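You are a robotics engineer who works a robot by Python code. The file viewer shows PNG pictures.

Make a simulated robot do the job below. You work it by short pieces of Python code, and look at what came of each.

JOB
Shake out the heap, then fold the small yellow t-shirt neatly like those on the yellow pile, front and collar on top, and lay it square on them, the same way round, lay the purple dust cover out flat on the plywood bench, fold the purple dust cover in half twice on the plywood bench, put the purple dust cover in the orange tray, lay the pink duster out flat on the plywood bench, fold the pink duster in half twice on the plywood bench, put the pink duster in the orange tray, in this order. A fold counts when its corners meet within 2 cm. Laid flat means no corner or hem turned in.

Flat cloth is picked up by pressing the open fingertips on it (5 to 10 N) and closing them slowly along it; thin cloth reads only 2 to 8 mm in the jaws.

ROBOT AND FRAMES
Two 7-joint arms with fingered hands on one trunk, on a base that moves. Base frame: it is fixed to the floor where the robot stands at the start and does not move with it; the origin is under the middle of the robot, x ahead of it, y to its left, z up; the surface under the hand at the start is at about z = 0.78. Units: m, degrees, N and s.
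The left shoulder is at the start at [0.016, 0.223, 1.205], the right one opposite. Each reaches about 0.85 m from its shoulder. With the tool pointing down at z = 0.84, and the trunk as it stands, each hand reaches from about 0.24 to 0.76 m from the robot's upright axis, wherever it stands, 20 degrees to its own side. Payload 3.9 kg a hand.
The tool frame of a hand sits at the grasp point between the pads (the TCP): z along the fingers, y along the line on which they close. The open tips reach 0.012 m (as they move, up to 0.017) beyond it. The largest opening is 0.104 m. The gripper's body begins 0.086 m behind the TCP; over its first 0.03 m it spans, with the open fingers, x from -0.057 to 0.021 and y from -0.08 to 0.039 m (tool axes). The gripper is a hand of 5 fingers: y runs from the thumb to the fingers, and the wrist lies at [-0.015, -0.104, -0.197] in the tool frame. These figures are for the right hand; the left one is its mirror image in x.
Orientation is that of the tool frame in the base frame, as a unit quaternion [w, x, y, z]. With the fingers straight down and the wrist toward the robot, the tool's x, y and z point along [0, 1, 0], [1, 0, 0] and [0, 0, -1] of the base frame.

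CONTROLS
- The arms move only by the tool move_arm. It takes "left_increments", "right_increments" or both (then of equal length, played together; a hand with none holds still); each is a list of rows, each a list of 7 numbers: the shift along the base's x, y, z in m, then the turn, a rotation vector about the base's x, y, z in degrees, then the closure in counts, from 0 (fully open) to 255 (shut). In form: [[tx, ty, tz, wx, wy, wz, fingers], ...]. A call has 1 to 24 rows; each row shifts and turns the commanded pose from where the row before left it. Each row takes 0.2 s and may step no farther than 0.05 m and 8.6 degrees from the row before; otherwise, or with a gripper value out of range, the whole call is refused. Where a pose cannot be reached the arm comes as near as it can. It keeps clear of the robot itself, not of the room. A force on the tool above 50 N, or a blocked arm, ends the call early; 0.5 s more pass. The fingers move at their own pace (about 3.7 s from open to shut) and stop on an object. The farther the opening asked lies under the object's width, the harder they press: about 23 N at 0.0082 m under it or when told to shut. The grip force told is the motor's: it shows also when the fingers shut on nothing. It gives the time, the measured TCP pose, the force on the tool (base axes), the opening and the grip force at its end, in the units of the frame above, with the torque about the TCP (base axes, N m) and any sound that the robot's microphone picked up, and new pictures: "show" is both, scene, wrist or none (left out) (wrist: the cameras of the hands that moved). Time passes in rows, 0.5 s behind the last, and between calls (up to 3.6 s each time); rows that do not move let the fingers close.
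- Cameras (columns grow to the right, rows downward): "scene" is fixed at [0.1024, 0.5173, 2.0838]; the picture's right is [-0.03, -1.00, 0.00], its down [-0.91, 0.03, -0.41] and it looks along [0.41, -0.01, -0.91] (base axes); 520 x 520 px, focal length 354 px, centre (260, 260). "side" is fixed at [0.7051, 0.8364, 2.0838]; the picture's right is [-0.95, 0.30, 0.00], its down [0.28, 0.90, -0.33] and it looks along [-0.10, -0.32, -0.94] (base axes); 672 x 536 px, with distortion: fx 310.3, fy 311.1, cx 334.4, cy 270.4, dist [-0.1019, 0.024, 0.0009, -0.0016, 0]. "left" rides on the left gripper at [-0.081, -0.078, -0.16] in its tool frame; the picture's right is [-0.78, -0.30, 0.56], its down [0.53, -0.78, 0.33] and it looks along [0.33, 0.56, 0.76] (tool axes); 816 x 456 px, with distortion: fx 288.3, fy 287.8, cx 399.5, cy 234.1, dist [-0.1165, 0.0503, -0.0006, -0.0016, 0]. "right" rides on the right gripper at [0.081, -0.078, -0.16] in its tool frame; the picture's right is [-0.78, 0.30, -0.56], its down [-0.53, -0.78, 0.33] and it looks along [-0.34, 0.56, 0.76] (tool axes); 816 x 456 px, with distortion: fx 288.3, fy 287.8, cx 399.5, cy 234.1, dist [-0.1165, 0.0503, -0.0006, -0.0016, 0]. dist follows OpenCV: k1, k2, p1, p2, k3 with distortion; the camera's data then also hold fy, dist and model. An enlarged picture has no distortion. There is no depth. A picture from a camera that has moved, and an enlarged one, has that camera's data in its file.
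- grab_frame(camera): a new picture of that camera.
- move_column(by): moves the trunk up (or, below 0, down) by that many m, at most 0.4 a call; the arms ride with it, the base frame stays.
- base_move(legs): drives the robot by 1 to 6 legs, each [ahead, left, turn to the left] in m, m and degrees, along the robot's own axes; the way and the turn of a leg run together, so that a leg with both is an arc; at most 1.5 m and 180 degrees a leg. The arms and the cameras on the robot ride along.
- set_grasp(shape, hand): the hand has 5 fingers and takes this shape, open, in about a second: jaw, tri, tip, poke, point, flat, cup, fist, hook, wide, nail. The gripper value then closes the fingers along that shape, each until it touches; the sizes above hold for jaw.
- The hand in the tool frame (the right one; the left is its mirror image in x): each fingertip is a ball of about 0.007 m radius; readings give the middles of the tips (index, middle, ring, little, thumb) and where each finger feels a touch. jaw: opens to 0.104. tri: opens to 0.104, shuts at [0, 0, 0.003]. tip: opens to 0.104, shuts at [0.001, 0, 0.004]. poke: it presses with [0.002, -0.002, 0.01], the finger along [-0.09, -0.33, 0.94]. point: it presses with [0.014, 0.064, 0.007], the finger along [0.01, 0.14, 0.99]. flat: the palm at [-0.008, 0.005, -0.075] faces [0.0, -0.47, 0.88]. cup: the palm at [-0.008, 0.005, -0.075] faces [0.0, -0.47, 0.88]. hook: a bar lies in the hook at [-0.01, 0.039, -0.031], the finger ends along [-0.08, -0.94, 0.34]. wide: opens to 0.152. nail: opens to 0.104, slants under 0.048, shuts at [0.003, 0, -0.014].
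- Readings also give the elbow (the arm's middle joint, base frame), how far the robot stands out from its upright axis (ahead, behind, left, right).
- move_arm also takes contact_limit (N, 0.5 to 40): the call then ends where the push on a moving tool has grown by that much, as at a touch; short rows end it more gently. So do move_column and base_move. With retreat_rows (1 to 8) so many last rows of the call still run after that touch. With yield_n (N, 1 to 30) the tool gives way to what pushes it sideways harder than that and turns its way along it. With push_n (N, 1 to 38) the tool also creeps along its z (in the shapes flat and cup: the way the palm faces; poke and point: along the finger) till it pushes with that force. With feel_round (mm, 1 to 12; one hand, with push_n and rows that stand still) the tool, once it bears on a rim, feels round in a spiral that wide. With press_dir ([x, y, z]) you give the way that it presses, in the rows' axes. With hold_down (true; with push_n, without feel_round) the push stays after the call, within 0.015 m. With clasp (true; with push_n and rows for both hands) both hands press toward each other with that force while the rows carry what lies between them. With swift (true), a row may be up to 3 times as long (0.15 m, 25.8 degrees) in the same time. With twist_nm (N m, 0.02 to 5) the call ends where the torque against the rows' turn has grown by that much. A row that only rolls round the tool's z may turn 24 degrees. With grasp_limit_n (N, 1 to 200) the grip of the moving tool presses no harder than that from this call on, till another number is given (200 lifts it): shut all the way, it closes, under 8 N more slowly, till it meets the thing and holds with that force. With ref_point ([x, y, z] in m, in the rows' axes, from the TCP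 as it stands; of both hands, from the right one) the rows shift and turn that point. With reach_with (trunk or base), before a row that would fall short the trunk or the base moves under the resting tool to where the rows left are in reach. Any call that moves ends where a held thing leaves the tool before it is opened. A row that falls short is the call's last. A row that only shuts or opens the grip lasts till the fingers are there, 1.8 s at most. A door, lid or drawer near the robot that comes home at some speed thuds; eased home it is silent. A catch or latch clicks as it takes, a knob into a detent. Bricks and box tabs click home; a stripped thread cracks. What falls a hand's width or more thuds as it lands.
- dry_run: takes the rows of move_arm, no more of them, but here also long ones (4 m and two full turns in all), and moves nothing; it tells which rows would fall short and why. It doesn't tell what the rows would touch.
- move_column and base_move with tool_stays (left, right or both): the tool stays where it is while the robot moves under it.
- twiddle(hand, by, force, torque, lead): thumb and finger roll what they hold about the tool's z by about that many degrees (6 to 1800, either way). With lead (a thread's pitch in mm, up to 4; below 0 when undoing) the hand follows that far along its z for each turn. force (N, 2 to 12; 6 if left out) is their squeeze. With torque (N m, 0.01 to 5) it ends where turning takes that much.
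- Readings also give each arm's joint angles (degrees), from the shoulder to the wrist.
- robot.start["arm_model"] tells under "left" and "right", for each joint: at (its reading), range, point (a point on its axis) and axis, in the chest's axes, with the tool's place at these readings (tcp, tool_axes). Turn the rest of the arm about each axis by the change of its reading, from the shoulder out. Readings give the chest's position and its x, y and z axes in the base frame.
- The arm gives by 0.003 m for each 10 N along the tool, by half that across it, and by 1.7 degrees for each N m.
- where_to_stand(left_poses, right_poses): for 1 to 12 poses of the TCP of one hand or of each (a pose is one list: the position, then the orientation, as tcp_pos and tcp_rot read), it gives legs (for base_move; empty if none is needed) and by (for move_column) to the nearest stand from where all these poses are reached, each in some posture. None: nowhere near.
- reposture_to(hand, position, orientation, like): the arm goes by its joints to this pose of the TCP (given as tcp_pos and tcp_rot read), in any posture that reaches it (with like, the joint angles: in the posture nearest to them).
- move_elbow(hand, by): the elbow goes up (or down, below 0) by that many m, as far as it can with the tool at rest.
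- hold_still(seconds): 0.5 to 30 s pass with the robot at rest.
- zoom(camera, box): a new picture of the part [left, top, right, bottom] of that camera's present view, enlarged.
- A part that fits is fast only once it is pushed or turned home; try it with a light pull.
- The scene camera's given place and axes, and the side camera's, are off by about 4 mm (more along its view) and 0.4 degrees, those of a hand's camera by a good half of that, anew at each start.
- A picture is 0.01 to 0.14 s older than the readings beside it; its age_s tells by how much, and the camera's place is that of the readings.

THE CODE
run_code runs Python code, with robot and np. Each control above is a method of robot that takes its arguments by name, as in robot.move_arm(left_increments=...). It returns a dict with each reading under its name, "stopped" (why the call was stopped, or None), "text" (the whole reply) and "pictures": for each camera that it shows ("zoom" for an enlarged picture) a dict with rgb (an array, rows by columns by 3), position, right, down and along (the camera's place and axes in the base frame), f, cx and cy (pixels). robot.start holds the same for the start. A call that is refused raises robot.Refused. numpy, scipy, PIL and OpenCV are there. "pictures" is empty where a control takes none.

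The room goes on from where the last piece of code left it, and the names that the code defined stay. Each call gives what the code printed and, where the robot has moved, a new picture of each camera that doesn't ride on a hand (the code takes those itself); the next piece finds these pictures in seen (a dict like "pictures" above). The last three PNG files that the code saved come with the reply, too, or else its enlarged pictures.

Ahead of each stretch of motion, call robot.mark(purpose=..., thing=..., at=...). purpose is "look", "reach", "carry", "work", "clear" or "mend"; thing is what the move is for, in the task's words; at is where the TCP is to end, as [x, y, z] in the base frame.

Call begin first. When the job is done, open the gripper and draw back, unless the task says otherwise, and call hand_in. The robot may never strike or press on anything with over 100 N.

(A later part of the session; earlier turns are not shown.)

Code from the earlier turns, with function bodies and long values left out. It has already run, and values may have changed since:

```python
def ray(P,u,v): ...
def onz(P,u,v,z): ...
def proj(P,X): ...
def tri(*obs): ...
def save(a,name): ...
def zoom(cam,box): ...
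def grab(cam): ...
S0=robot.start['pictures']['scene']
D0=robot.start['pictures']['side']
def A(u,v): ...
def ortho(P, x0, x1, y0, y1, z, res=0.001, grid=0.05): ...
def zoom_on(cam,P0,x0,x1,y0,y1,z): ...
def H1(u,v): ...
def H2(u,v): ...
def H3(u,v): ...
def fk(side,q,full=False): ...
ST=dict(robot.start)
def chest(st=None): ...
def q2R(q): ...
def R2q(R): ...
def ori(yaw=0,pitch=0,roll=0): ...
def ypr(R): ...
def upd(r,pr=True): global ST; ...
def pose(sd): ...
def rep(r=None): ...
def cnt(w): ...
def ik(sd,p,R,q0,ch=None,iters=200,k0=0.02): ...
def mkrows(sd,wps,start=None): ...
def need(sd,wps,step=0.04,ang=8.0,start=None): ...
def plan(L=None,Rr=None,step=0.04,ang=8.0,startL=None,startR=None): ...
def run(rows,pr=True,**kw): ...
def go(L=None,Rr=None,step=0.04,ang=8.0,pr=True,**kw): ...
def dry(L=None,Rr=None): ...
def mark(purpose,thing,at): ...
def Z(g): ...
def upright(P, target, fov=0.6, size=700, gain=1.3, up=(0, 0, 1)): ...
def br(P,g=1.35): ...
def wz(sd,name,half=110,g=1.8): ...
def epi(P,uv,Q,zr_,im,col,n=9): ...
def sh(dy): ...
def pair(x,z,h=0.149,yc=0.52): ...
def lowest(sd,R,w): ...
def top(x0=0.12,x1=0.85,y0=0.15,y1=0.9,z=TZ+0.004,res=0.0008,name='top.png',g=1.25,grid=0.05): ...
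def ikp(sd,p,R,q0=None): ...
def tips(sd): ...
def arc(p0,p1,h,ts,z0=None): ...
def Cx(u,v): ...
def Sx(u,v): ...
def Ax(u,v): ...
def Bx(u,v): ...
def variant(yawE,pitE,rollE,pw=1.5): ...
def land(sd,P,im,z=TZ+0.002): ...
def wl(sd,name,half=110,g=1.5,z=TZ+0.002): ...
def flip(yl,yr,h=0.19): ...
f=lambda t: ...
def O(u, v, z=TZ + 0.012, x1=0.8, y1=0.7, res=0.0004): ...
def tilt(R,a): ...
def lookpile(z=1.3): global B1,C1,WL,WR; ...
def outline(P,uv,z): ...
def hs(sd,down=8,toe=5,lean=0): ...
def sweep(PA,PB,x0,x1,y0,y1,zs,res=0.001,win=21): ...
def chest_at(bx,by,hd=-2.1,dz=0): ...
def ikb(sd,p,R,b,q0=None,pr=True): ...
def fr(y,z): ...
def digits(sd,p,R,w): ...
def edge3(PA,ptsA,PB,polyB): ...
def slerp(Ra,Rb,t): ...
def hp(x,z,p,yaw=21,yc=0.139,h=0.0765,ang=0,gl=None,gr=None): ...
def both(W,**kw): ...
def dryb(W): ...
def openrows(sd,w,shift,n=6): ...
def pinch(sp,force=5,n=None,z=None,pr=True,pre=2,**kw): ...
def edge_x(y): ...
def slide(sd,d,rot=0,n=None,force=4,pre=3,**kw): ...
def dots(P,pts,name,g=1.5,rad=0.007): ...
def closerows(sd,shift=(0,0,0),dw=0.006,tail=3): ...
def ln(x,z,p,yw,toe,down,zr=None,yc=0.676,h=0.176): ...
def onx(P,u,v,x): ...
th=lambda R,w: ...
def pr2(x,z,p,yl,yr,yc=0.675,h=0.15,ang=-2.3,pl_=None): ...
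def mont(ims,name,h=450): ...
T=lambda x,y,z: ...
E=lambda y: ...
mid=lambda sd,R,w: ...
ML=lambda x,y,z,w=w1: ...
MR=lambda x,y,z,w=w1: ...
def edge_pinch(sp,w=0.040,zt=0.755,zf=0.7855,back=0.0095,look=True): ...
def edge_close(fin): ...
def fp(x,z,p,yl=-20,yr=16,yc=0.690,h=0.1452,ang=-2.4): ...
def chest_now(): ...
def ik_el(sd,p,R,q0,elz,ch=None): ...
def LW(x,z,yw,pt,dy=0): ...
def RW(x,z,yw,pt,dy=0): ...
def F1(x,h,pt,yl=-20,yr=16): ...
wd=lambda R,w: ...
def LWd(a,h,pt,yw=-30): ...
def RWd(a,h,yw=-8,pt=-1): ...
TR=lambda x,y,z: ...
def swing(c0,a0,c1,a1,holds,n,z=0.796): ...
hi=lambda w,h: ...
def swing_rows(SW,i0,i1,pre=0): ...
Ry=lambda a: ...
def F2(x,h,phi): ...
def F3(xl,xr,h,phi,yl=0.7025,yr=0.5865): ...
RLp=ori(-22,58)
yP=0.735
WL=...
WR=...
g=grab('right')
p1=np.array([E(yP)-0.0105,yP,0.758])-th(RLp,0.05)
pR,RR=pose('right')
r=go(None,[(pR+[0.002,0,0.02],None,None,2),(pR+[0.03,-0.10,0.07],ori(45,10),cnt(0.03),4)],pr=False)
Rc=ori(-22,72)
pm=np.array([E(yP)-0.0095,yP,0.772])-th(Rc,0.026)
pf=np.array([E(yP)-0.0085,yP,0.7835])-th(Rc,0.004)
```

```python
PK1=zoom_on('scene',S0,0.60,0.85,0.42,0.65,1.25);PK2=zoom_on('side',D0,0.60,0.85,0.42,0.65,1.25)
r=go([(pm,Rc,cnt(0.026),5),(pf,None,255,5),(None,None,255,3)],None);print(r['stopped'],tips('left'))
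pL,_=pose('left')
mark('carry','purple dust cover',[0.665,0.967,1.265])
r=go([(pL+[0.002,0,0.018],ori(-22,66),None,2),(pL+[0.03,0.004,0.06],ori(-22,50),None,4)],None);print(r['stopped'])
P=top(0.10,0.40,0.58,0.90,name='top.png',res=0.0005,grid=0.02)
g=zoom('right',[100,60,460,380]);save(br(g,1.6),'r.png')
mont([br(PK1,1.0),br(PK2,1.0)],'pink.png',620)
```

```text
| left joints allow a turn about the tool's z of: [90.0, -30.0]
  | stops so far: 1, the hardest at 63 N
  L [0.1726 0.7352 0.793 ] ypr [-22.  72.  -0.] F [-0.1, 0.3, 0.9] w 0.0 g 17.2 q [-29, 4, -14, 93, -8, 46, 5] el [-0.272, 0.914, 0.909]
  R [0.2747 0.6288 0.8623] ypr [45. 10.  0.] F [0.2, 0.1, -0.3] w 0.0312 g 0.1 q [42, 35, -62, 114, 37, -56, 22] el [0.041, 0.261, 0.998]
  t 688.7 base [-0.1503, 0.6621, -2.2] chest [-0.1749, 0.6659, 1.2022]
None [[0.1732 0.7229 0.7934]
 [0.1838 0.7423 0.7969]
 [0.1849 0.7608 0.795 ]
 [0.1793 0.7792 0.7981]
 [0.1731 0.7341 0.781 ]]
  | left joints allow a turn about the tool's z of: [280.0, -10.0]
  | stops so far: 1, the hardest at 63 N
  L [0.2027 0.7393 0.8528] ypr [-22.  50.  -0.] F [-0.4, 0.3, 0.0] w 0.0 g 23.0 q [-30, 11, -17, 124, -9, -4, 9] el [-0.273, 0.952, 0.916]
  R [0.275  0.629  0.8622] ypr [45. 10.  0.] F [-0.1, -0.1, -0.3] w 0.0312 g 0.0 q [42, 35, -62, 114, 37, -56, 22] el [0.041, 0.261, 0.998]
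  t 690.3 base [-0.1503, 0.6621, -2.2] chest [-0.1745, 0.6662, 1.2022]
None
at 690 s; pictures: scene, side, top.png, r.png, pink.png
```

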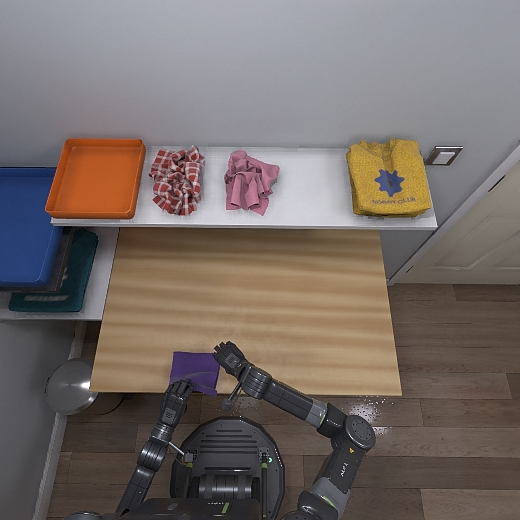

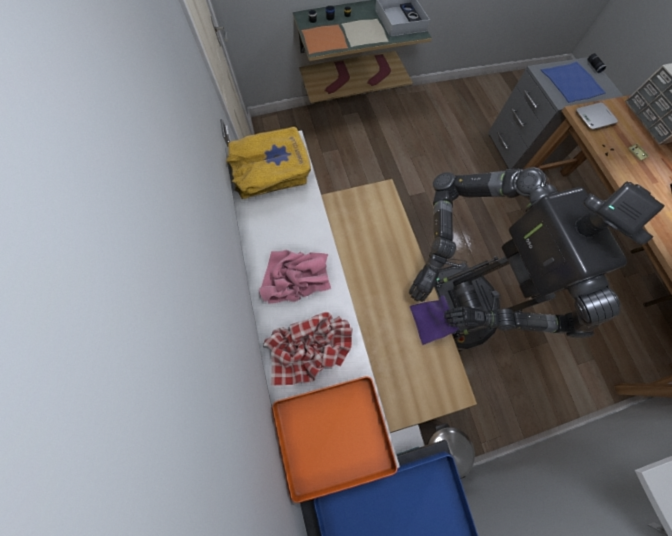

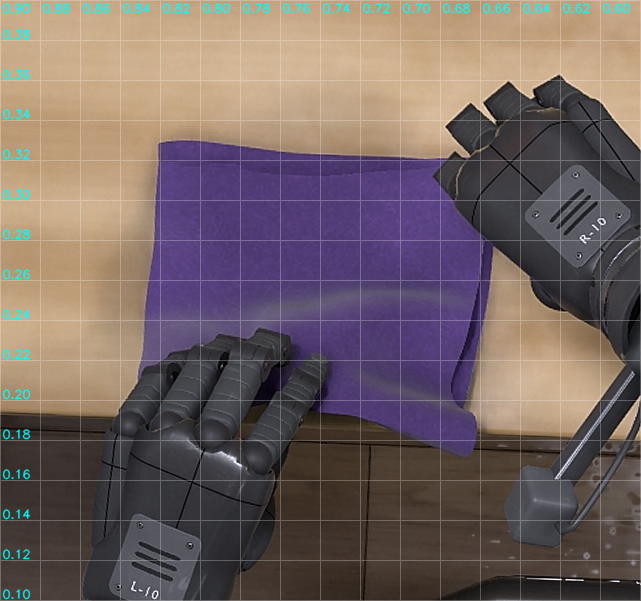

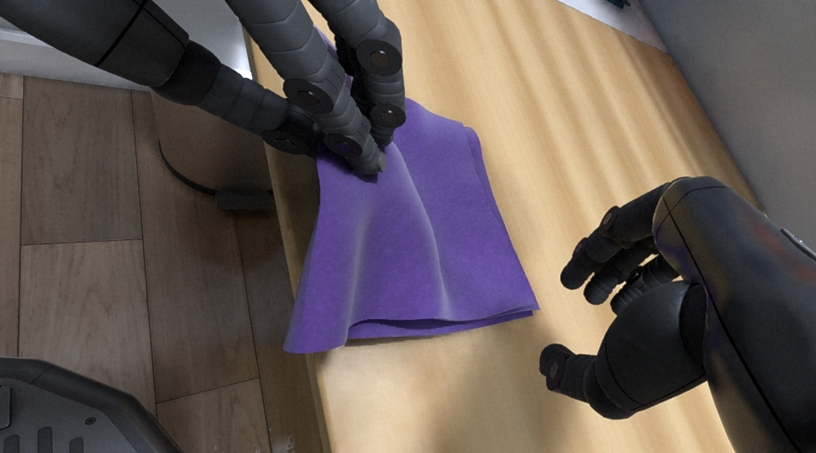

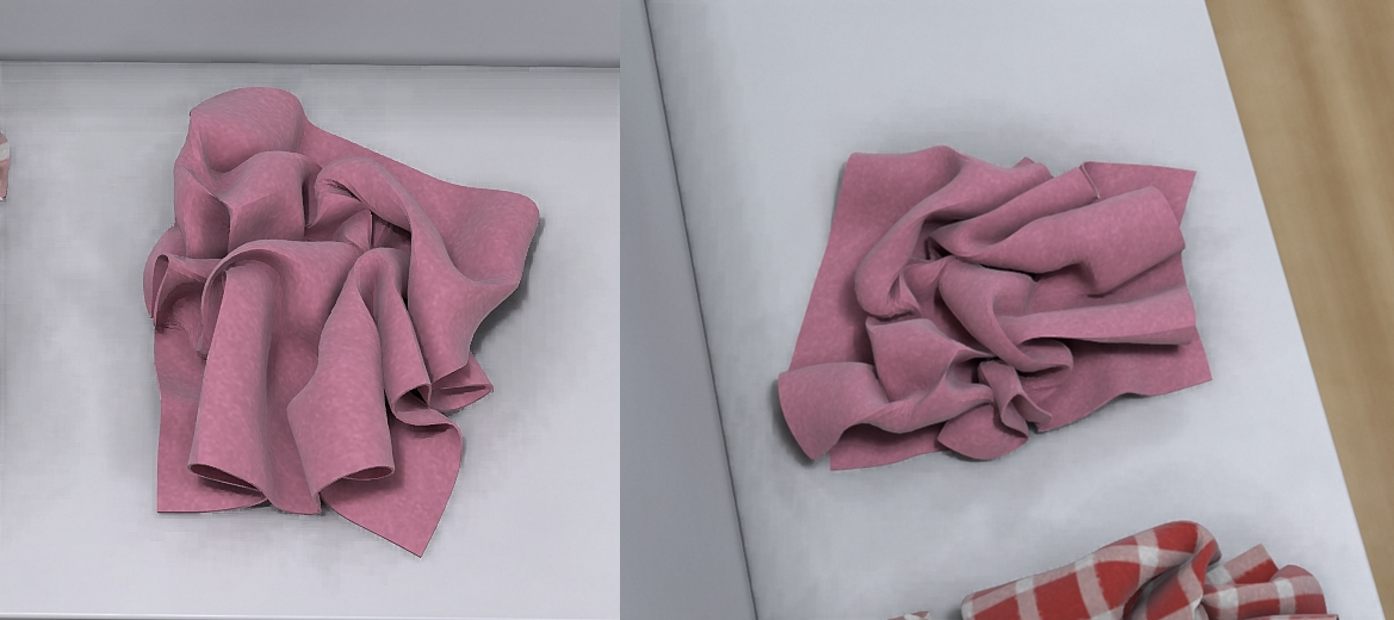

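```python
WL=[([0.275,0.765,0.955],ori(-22,36),None),([0.365,0.82,1.20],ori(-20,42),None),([0.41,0.85,1.455],ori(-20,52),None)]
dry(WL,None)
q=ST['left_joint angles']
for p,R,_ in WL: q=ikb('left',np.array(p),R,(-0.1503,0.662,-2.2,0),q)
```

```text
every row is in reach
l [0.275 0.765 0.955] [0, 25, -20, 137, 6, -53, 19] err 0.0 0.0 el [-0.11  1.02  0.9 ] wr [0.09 0.85 1.05]
l [0.365 0.82  1.2  ] [48, 37, -16, 129, 35, -76, 28] err 0.0 0.0 el [0.09 1.07 1.04] wr [0.17 0.91 1.28]
l [0.41  0.85  1.455] [91, 35, -25, 97, 49, -75, 21] err 0.0 0.0 el [0.15 1.06 1.22] wr [0.21 0.94 1.49]
at 690 s; pictures: scene, side
```

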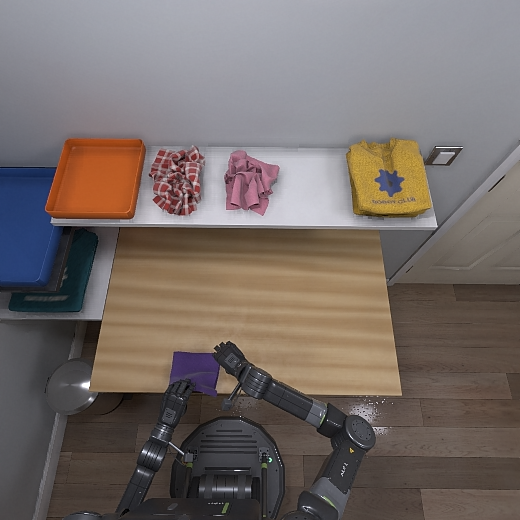

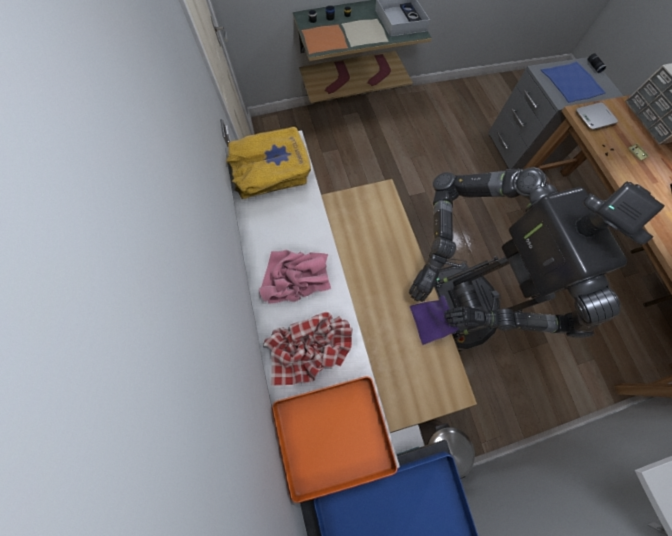

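```python
r=go([WL[0],([0.29,0.772,0.995],ori(-22,36),None)],None,step=0.028,ang=4.5);print(r['stopped'])
g=grab('right');save(br(g,1.6),'r.png');g2=grab('left');save(br(g2,1.4),'l.png')
Pd=zoom_on('side',D0,0.2,0.4,0.65,0.9,0.9);save(br(Pd,1.6),'d.png')
```

```text
| left joints allow a turn about the tool's z of: [300.0, -40.0]
  | stops so far: 1, the hardest at 63 N
  L [0.291  0.7718 0.9948] ypr [-22.  36.   0.] F [-0.5, 0.1, 0.0] w 0.0 g 23.1 q [6, 21, -16, 138, 12, -62, 14] el [-0.076, 0.999, 0.897]
  R [0.2756 0.6291 0.862 ] ypr [45. 10.  0.] F [0.3, 0.1, -0.4] w 0.0312 g 0.1 q [42, 35, -62, 114, 37, -56, 22] el [0.041, 0.261, 0.998]
  t 692.6 base [-0.1503, 0.6621, -2.2] chest [-0.1738, 0.6664, 1.2023]
None
at 693 s; pictures: scene, side, r.png, l.png, d.png
```

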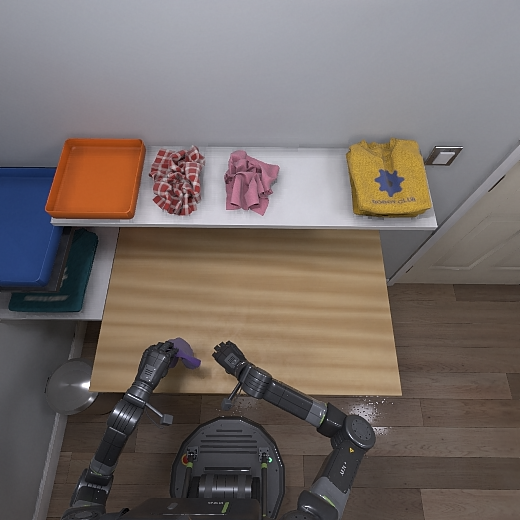

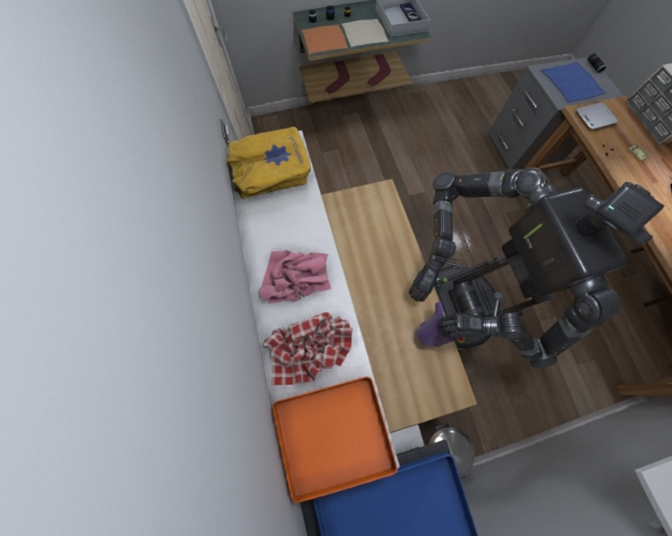

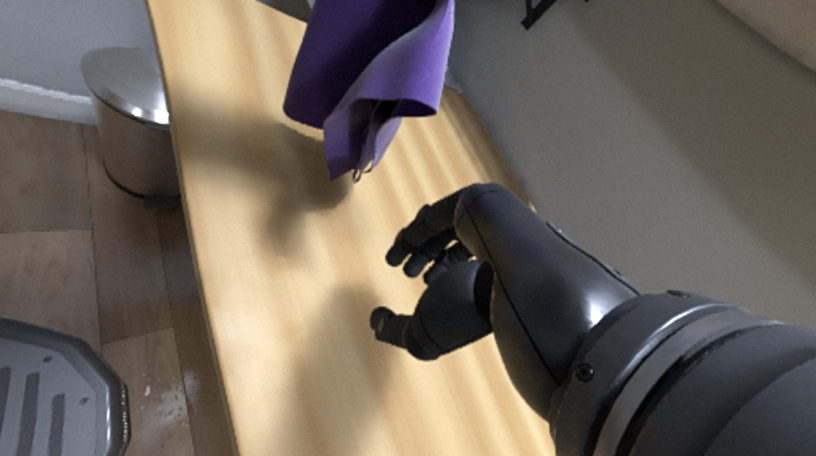

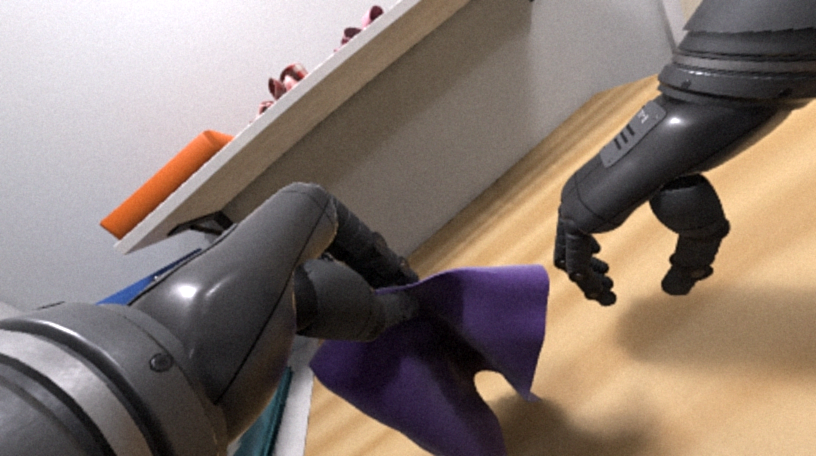

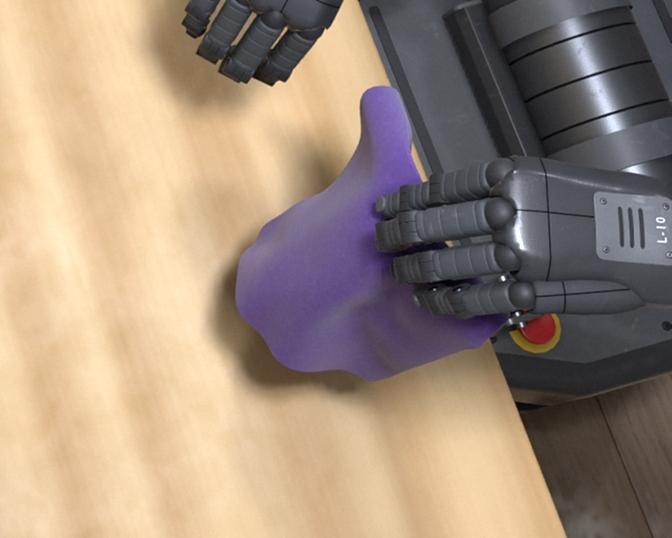

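```python
WL=[([0.37,0.80,1.10],ori(-20,14),None)]
dry(WL,None)
q=ST['left_joint angles']
q=ikb('left',np.array(WL[0][0]),WL[0][1],(-0.1503,0.662,-2.2,0),q)
for b in ((-0.1503,0.662,-2.2,0.075),):
    for p,pt in (([0.44,0.84,1.30],18),([0.47,0.85,1.45],26)): q=ikb('left',np.array(p),ori(-20,pt),b,q)
for b in ((0.06,0.77,-2.2,0.075),):
    for p,pt in (([0.68,0.96,1.45],26),([0.80,0.962,1.42],22),([0.82,0.962,1.41],28),([0.74,0.964,1.34],22),([0.665,0.967,1.265],14)): q=ikb('left',np.array(p),ori(-20,pt),b,q)
```

```text
every row is in reach
l [0.37 0.8  1.1 ] [55, 32, -28, 116, 42, -94, 27] err 0.0 0.0 el [0.12 1.04 1.05] wr [0.24 0.87 1.27]
l [0.44 0.84 1.3 ] [79, 36, -36, 94, 56, -86, 21] err 0.0 0.0 el [0.15 1.06 1.24] wr [0.29 0.91 1.46]
l [0.47 0.85 1.45] [101, 32, -42, 73, 61, -83, 14] err 0.0 0.0 el [0.16 1.04 1.34] wr [0.31 0.93 1.58]
l [0.68 0.96 1.45] [103, 34, -47, 73, 64, -80, 15] err 0.0 0.0 el [0.36 1.15 1.35] wr [0.52 1.04 1.58]
l [0.8   0.962 1.42 ] [115, 9, -44, 11, 63, -65, -19] err 0.0 0.0 el [0.38 1.02 1.42] wr [0.64 1.03 1.56]
l [0.82  0.962 1.41 ] [107, 14, -42, 23, 61, -60, -15] err 0.0 0.0 el [0.39 1.05 1.38] wr [0.65 1.04 1.54]
l [0.74  0.964 1.34 ] [92, 32, -46, 69, 60, -72, 9] err 0.0 0.0 el [0.38 1.14 1.29] wr [0.58 1.04 1.48]
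l [0.665 0.967 1.265] [85, 43, -51, 90, 65, -77, 22] err 0.0 0.0 el [0.34 1.2  1.26] wr [0.53 1.03 1.43]
at 693 s; pictures: scene, side
```

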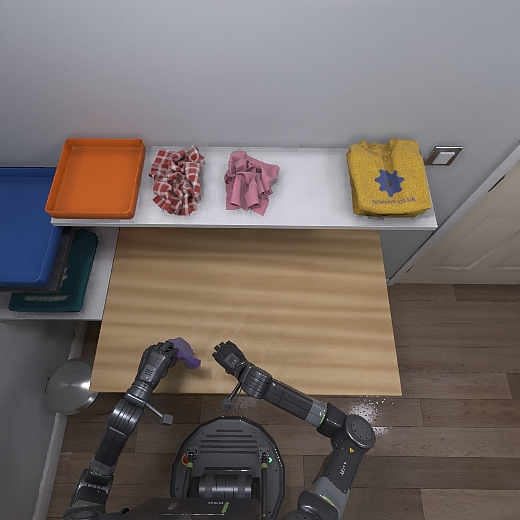

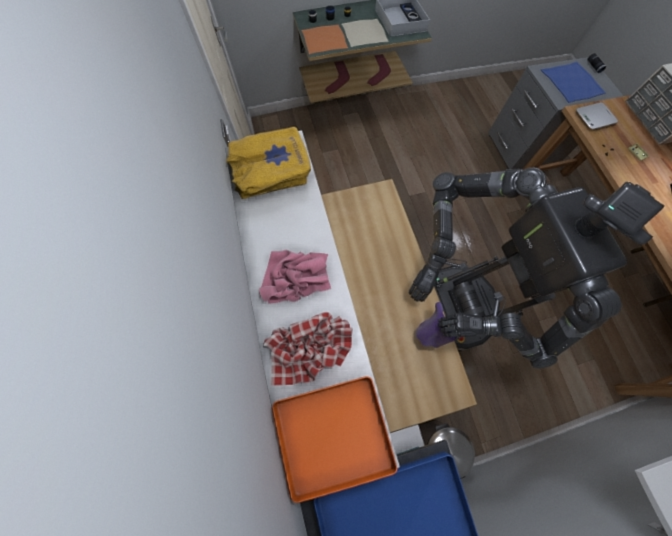

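```python
WR=[([0.35,0.60,1.03],ori(42,22),None)]
dry(WL,WR)
r=go(WL,WR,step=0.028,ang=4.5);print(r['stopped'])
g=grab('right');save(br(g,1.6),'r.png');g2=grab('left');save(br(g2,1.4),'l.png')
Pd=zoom_on('side',D0,0.28,0.46,0.68,0.92,1.02);save(br(Pd,1.6),'d.png')
```

```text
every row is in reach
  | left joints allow a turn about the tool's z of: [200.0, -30.0]
  | right joints allow a turn about the tool's z of: [80.0, -190.0]
  | stops so far: 1, the hardest at 63 N
  L [0.3698 0.7998 1.0995] ypr [-20.  14.   0.] F [-0.3, -0.2, 0.3] w 0.0 g 23.1 q [49, 18, -16, 117, 31, -103, 15] el [0.123, 0.977, 1.007]
  R [0.3508 0.5991 1.0299] ypr [42. 22. -0.] F [-0.1, 0.1, -0.4] w 0.0312 g 0.1 q [57, 39, -51, 114, 52, -57, 20] el [0.077, 0.241, 1.062]
  t 695.7 base [-0.1503, 0.6621, -2.2] chest [-0.1722, 0.6661, 1.2021]
None
at 696 s; pictures: scene, side, r.png, l.png, d.png
```

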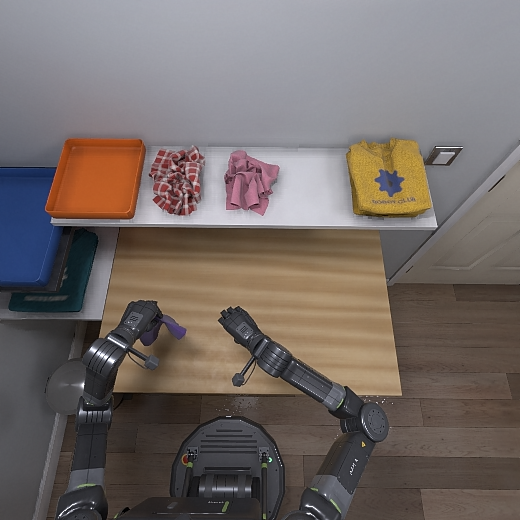

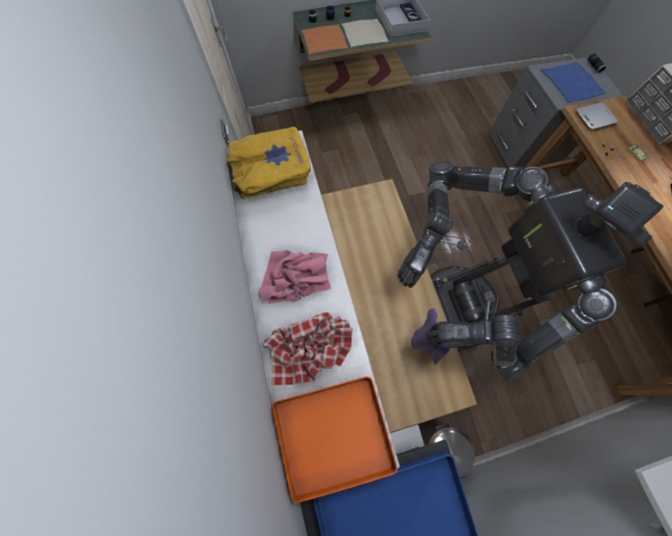

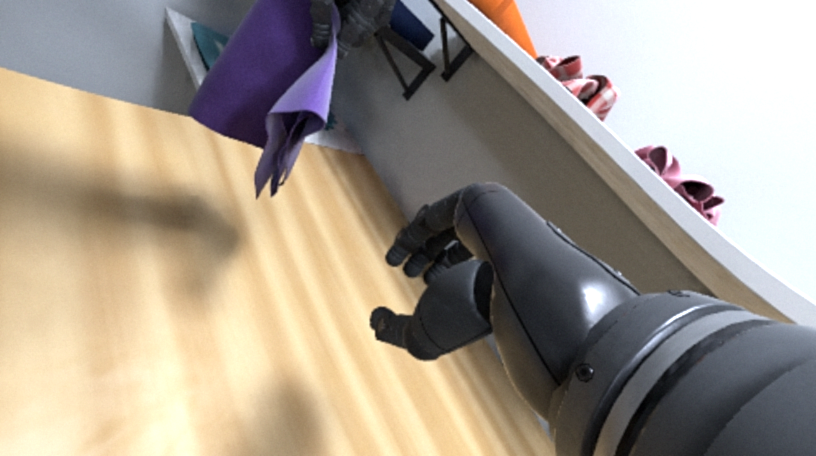

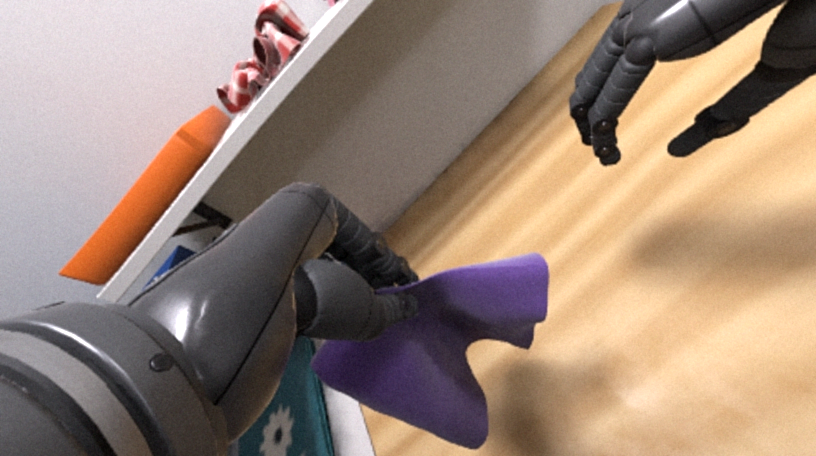

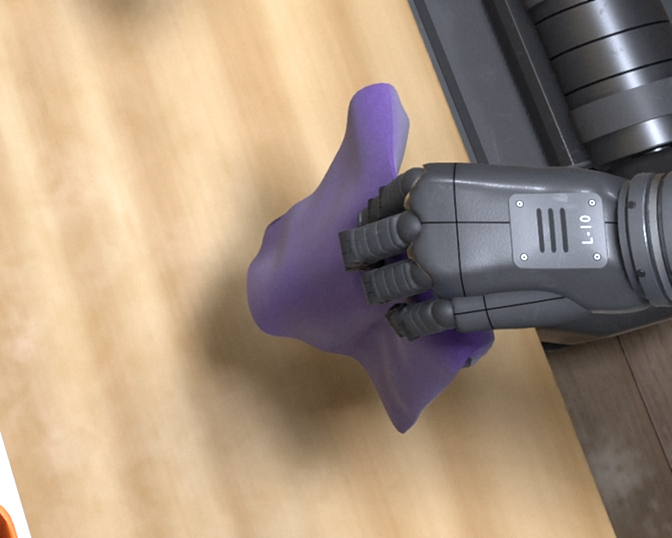

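```python
WL=[([0.41,0.84,1.30],ori(-21,30),None),([0.44,0.858,1.47],ori(-22,44),None)]
dry(WL,None)
r=go(WL,None,step=0.04,ang=5);print(r['stopped'])
r=robot.base_move(legs=[[0.205,0.118,0]]);upd(r);rep();print(r['stopped'])
PT=zoom_on('side',D0,0.58,0.89,0.82,1.11,1.26);save(br(PT,1.1),'d.png')
PS=zoom_on('scene',S0,0.58,0.89,0.82,1.11,1.26);save(br(PS,1.1),'s.png')
g2=grab('left');save(br(g2,1.2),'l.png')
```

```text
every row is in reach
  | left joints allow a turn about the tool's z of: [70.0, -120.0]
  | stops so far: 1, the hardest at 63 N
  L [0.4401 0.8586 1.4705] ypr [-22.  43.  -0.] F [-0.5, 0.2, 0.2] w 0.0 g 23.3 q [96, 17, -7, 80, 37, -91, 1] el [0.189, 0.968, 1.246]
  R [0.3507 0.5992 1.0298] ypr [42. 22. -0.] F [0.1, 0.0, -0.3] w 0.0312 g 0.1 q [57, 39, -51, 114, 52, -57, 20] el [0.076, 0.241, 1.062]
  t 699.6 base [-0.1503, 0.6621, -2.2] chest [-0.1721, 0.6663, 1.2027]
None
  | stops so far: 1, the hardest at 63 N
  L [0.6522 0.9688 1.4702] ypr [-22.  44.   0.] F [-0.7, -0.1, -0.1] w 0.0 g 23.1 q [95, 17, -7, 80, 37, -91, 1] el [0.403, 1.08, 1.245]
  R [0.5617 0.711  1.0297] ypr [42. 22. -0.] F [0.0, -0.2, -0.6] w 0.0312 g 0.0 q [56, 39, -51, 114, 52, -57, 20] el [0.286, 0.354, 1.061]
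  t 702.1 base [0.0605, 0.774, -2.3] chest [0.0396, 0.7797, 1.2027]
  L [0.6522 0.9688 1.4702] ypr [-22.  44.   0.] F [-0.7, -0.1, -0.1] w 0.0 g 23.1 q [95, 17, -7, 80, 37, -91, 1] el [0.403, 1.08, 1.245]
  R [0.5617 0.711  1.0297] ypr [42. 22. -0.] F [0.0, -0.2, -0.6] w 0.0312 g 0.0 q [56, 39, -51, 114, 52, -57, 20] el [0.286, 0.354, 1.061]
  t 702.1 base [0.0605, 0.774, -2.3] chest [0.0396, 0.7797, 1.2027]
None
at 702 s; pictures: scene, side, d.png, s.png, l.png
```

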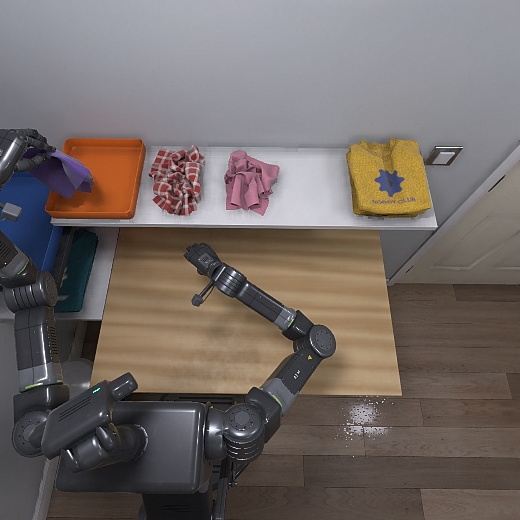

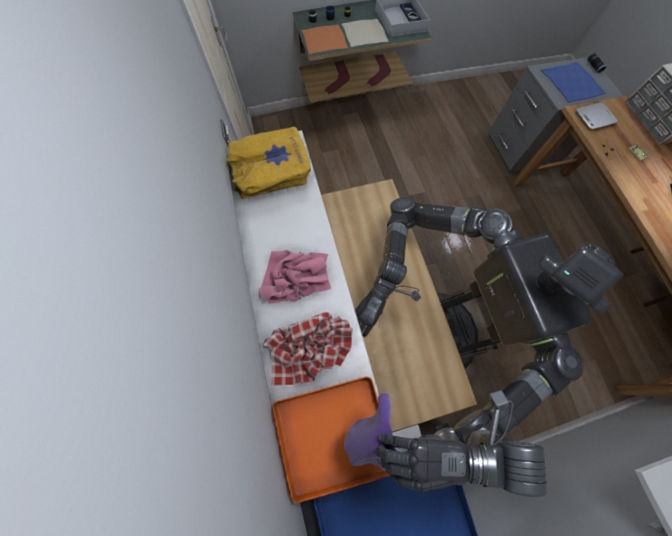

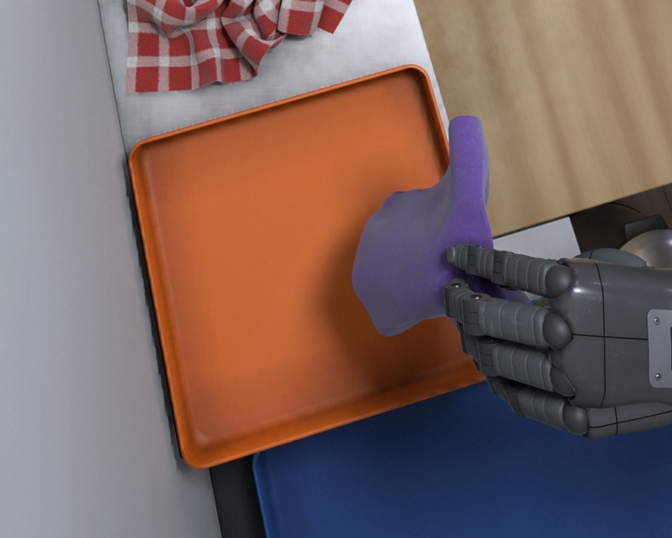

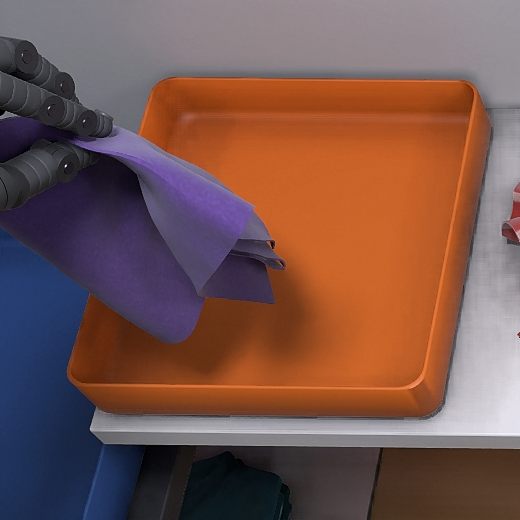

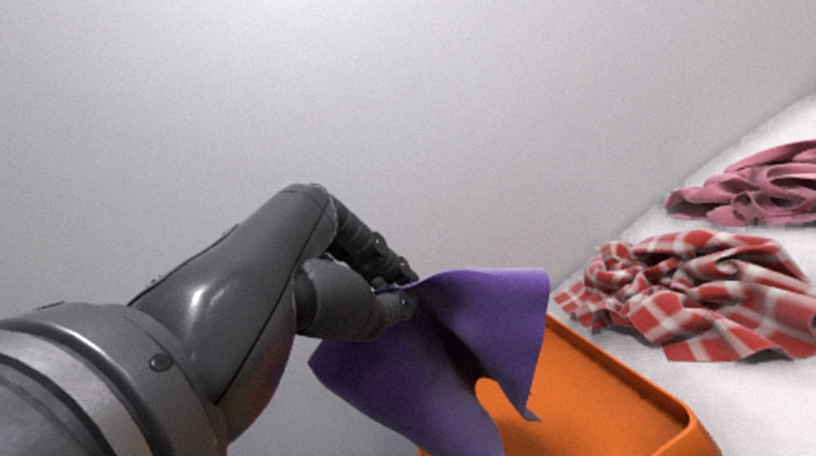

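```python
print(tri((PS,275,303),(g2,540,420)))
print(tri((PS,204,297),(g2,548,270)),tri((PS,255,206),(PT,468,118)))
print(edge3(PS,[(183,342),(100,292),(284,267),(274,243)],PT,[(390,192),(352,262),(380,335),(445,318),(530,300)]))
for uv in ((68,378),(155,78),(478,82),(425,385)): print(onz(PS,*uv,1.265).round(3))
for uv in ((182,120),(468,122)): print(onz(PS,*uv,1.233).round(3))
```

```text
(array([0.6822, 0.9528, 1.2717]), [0.0008, 0.0008])
(array([0.5745, 0.9051, 1.448 ]), [0.0127, 0.0127]) (array([0.6213, 0.8885, 1.4408]), [0.0065, 0.0065])
(183, 342) [0.707 1.055 1.192] [0.0002, 0.0002] [390. 332.]
(100, 292) [0.647 1.025 1.335] [0.0, 0.0] [471. 312.]
(284, 267) [0.678 0.934 1.312] [0.0042, 0.0042] [390. 192.]
(274, 243) [0.679 0.93  1.335] [0.0043, 0.0043] [390. 192.]
[[0.707  1.0549 1.192 ]
 [0.6474 1.0254 1.3352]
 [0.6784 0.9336 1.3117]
 [0.6793 0.9304 1.3346]]
[0.632 1.08  1.265]
[0.881 1.072 1.265]
[0.87  0.841 1.265]
[0.62  0.85  1.265]
[0.871 1.066 1.233]
[0.863 0.858 1.233]
at 702 s; pictures: none, as the robot has not moved
```

```python
WL=[([0.795,0.964,1.45],ori(-22,44),None),([0.79,0.964,1.425],ori(-22,44),None),([0.745,0.965,1.37],ori(-22,40),None),([0.715,0.966,1.335],ori(-22,36),None)]
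WL2=[([0.69,0.967,1.30],ori(-22,28),None),([0.668,0.968,1.272],ori(-22,18),None)]
dry(WL+WL2,None)
mark('carry','purple dust cover',WL2[-1][0])
r=go(WL,None,step=0.025,ang=5);print(r['stopped'])
PT=zoom_on('side',D0,0.58,0.89,0.82,1.11,1.26);save(br(PT,1.1),'d.png')
PS=zoom_on('scene',S0,0.58,0.89,0.82,1.11,1.26);save(br(PS,1.1),'s.png')
g2=grab('left');save(br(g2,1.2),'l.png')
```

```text
every row is in reach
  | left joints allow a turn about the tool's z of: [70.0, -130.0]
  | stops so far: 1, the hardest at 63 N
  L [0.7154 0.9657 1.3349] ypr [-22.  36.  -0.] F [-0.4, -0.1, 0.6] w 0.0 g 23.1 q [80, 17, -8, 81, 37, -84, -2] el [0.402, 1.081, 1.161]
  R [0.562  0.711  1.0294] ypr [42. 22. -0.] F [0.1, 0.1, -0.4] w 0.0312 g 0.0 q [56, 39, -51, 114, 52, -57, 20] el [0.285, 0.354, 1.061]
  t 707.6 base [0.0604, 0.774, -2.3] chest [0.0397, 0.78, 1.2027]
None
at 708 s; pictures: scene, side, d.png, s.png, l.png
```

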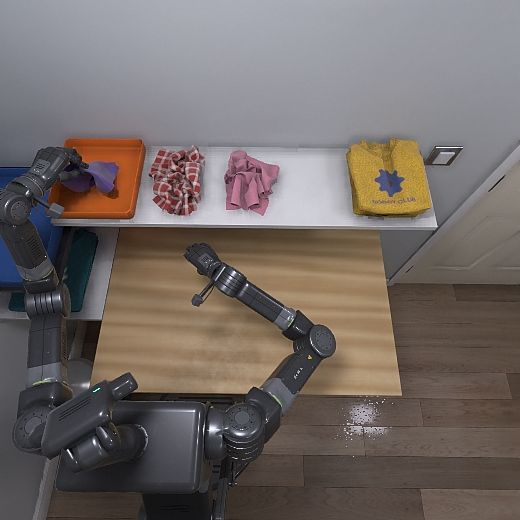

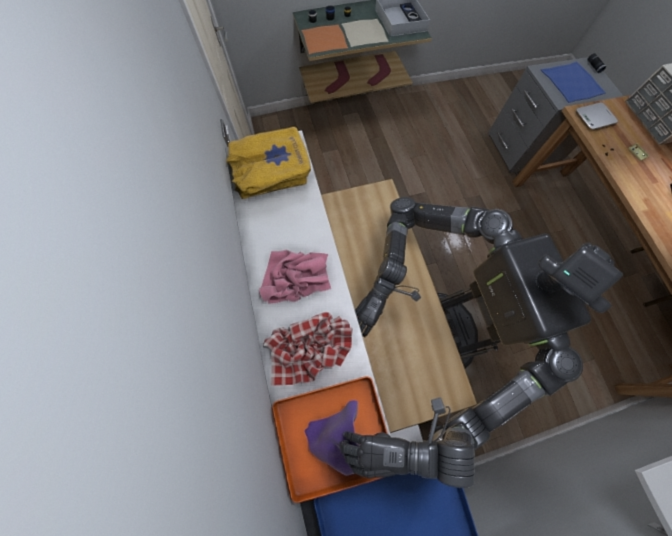

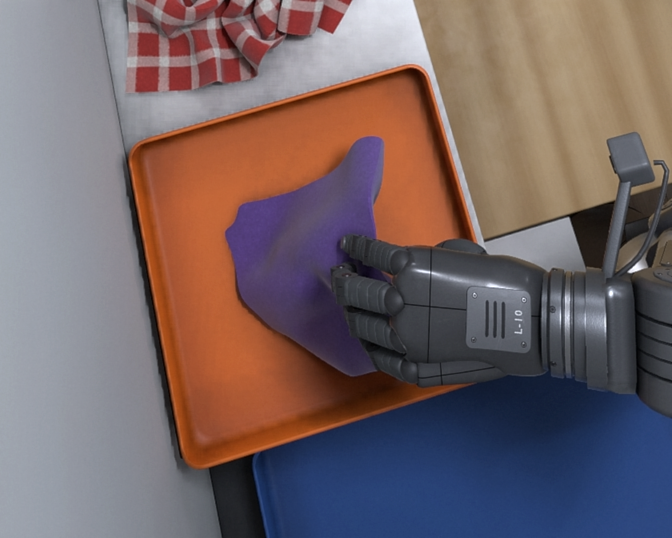

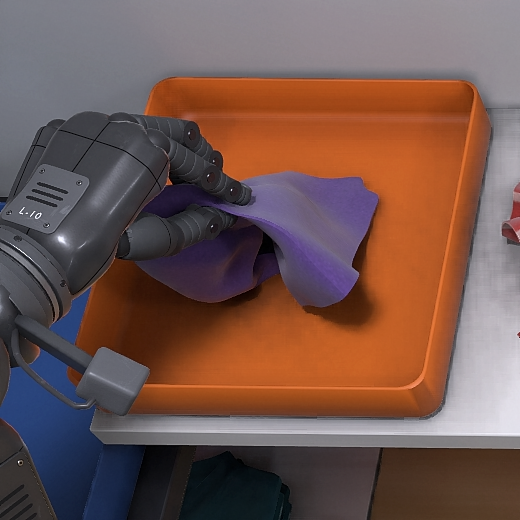

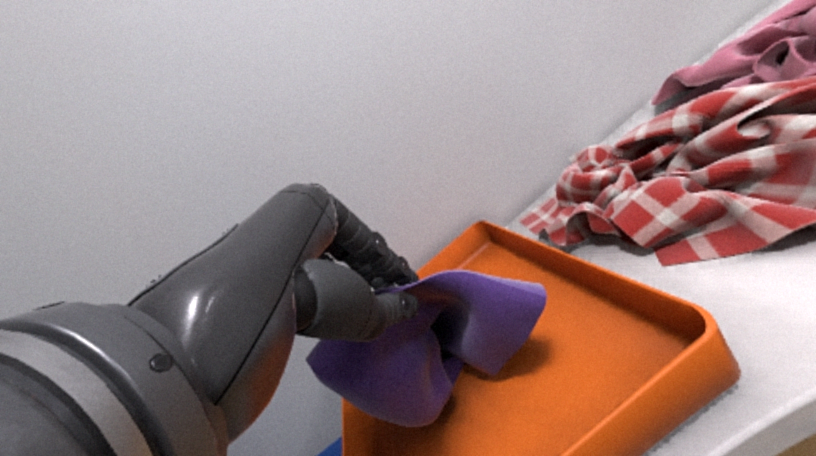

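```python
HL=lambda f: Ry(f)@ori(-26,58);HR=lambda f: Ry(f)@ori(26,58)
WL=[([0.745,0.965,1.385],ori(-22,40),None),([0.745,0.962,1.44],HL(16),None),([0.715,0.955,1.475],HL(18),None),(None,None,None)]
WR=[([0.535,0.66,1.08],ori(34,40),None),([0.535,0.66,1.27],ori(30,54),cnt(0.06)),([0.575,0.72,1.41],HR(10),None),([0.64,0.80,1.475],HR(18),None)]
for w in WR[:3]: digits('right',w[0],w[1],0.06)
dry(WL,WR)
q=ST['right_joint angles']
for p,R,_ in WR: q=ikb('right',np.array(p),R,(0.0604,0.774,-2.3,0),q)
```

```text
idx [0.557 0.682 1.101]   mid [0.567 0.668 1.101]   ring [0.574 0.653 1.104]   lit [0.575 0.635 1.115]   th [0.513 0.645 1.054]   ringPIP [0.563 0.641 1.143]   litPIP [0.564 0.624 1.149]   thIP [0.49  0.63  1.063]   thB [0.47  0.616 1.079]   wrist [0.372 0.532 1.164]   cam [0.355 0.636 1.152]
   idx [0.554 0.678 1.298]   mid [0.562 0.663 1.298]   ring [0.568 0.647 1.3  ]   lit [0.566 0.628 1.308]   th [0.518 0.65  1.238]   ringPIP [0.548 0.632 1.334]   litPIP [0.547 0.614 1.338]   thIP [0.493 0.636 1.241]   thB [0.469 0.622 1.25 ]   wrist [0.352 0.537 1.302]   cam [0.343 0.643 1.301]
   idx [0.598 0.735 1.436]   mid [0.605 0.72  1.434]   ring [0.61  0.703 1.436]   lit [0.607 0.685 1.444]   th [0.554 0.713 1.38 ]   ringPIP [0.593 0.689 1.472]   litPIP [0.591 0.671 1.475]   thIP [0.528 0.7   1.385]   thB [0.504 0.687 1.397]   wrist [0.388 0.609 1.459]   cam [0.387 0.715 1.462]
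every row is in reach
r [0.535 0.66  1.08 ] [42, 51, -40, 130, 35, -44, 34] err 0.0 0.0 el [0.21 0.3  1.05] wr [0.37 0.53 1.16]
r [0.535 0.66  1.27 ] [64, 46, -33, 131, 40, -57, 42] err 0.0 0.0 el [0.28 0.32 1.11] wr [0.35 0.54 1.3 ]
r [0.575 0.72  1.41 ] [97, 29, -45, 106, 47, -72, 46] err 0.0 0.0 el [0.36 0.4  1.25] wr [0.39 0.61 1.46]
r [0.64  0.8   1.475] [113, 10, -52, 69, 54, -68, 38] err 0.0 0.0 el [0.37 0.5  1.33] wr [0.46 0.69 1.55]
at 708 s; pictures: scene, side
```

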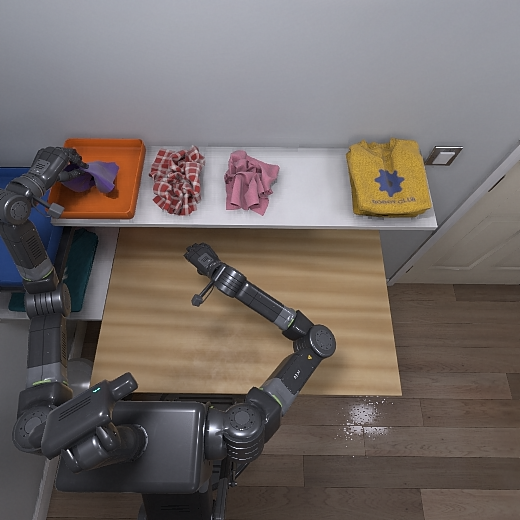

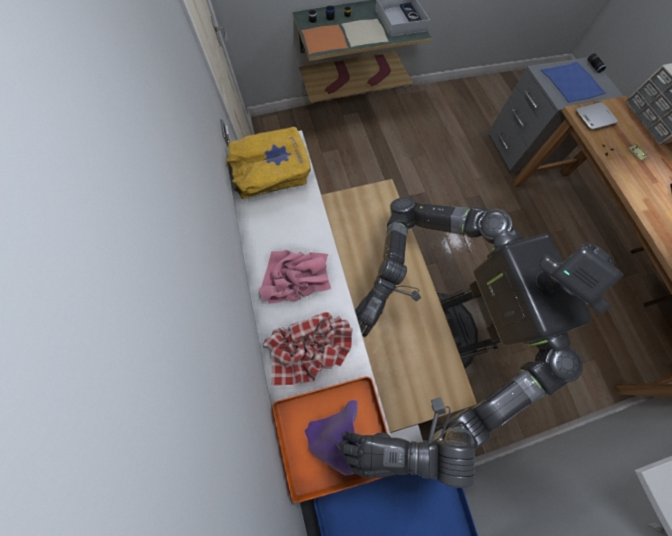

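```python
WR[0]=([0.525,0.66,1.08],ori(34,40),None);WR[1]=([0.525,0.66,1.27],ori(30,54),cnt(0.06))
mark('mend','purple dust cover',[0.69,0.885,1.46])
r=go(WL,WR,step=0.035,ang=5.5);print(r['stopped'])
PT=zoom_on('side',D0,0.62,0.80,0.85,1.05,1.44);save(br(PT,1.2),'d.png')
PS=zoom_on('scene',S0,0.64,0.80,0.84,1.0,1.42);save(br(PS,1.2),'s.png')
g2=grab('left');g=grab('right');mont([br(g2,1.2),br(g,1.3)],'lr.png',456)
```

```text
| left joints allow a turn about the tool's z of: [40.0, -90.0]
  | right joints allow a turn about the tool's z of: [80.0, -70.0]
  | stops so far: 1, the hardest at 63 N
  L [0.7151 0.9569 1.4754] ypr [-18.  41. -10.] F [-0.7, 0.3, -0.1] w 0.0 g 23.0 q [102, 13, -7, 58, 38, -82, -2] el [0.4, 1.06, 1.281]
  R [0.6398 0.8011 1.4762] ypr [18. 41. 10.] F [0.6, 0.2, -0.6] w 0.0583 g 0.1 q [108, 6, -41, 70, 46, -74, 34] el [0.377, 0.524, 1.311]
  t 713.1 base [0.0604, 0.774, -2.3] chest [0.0403, 0.7809, 1.203]
None
at 713 s; pictures: scene, side, d.png, s.png, lr.png
```

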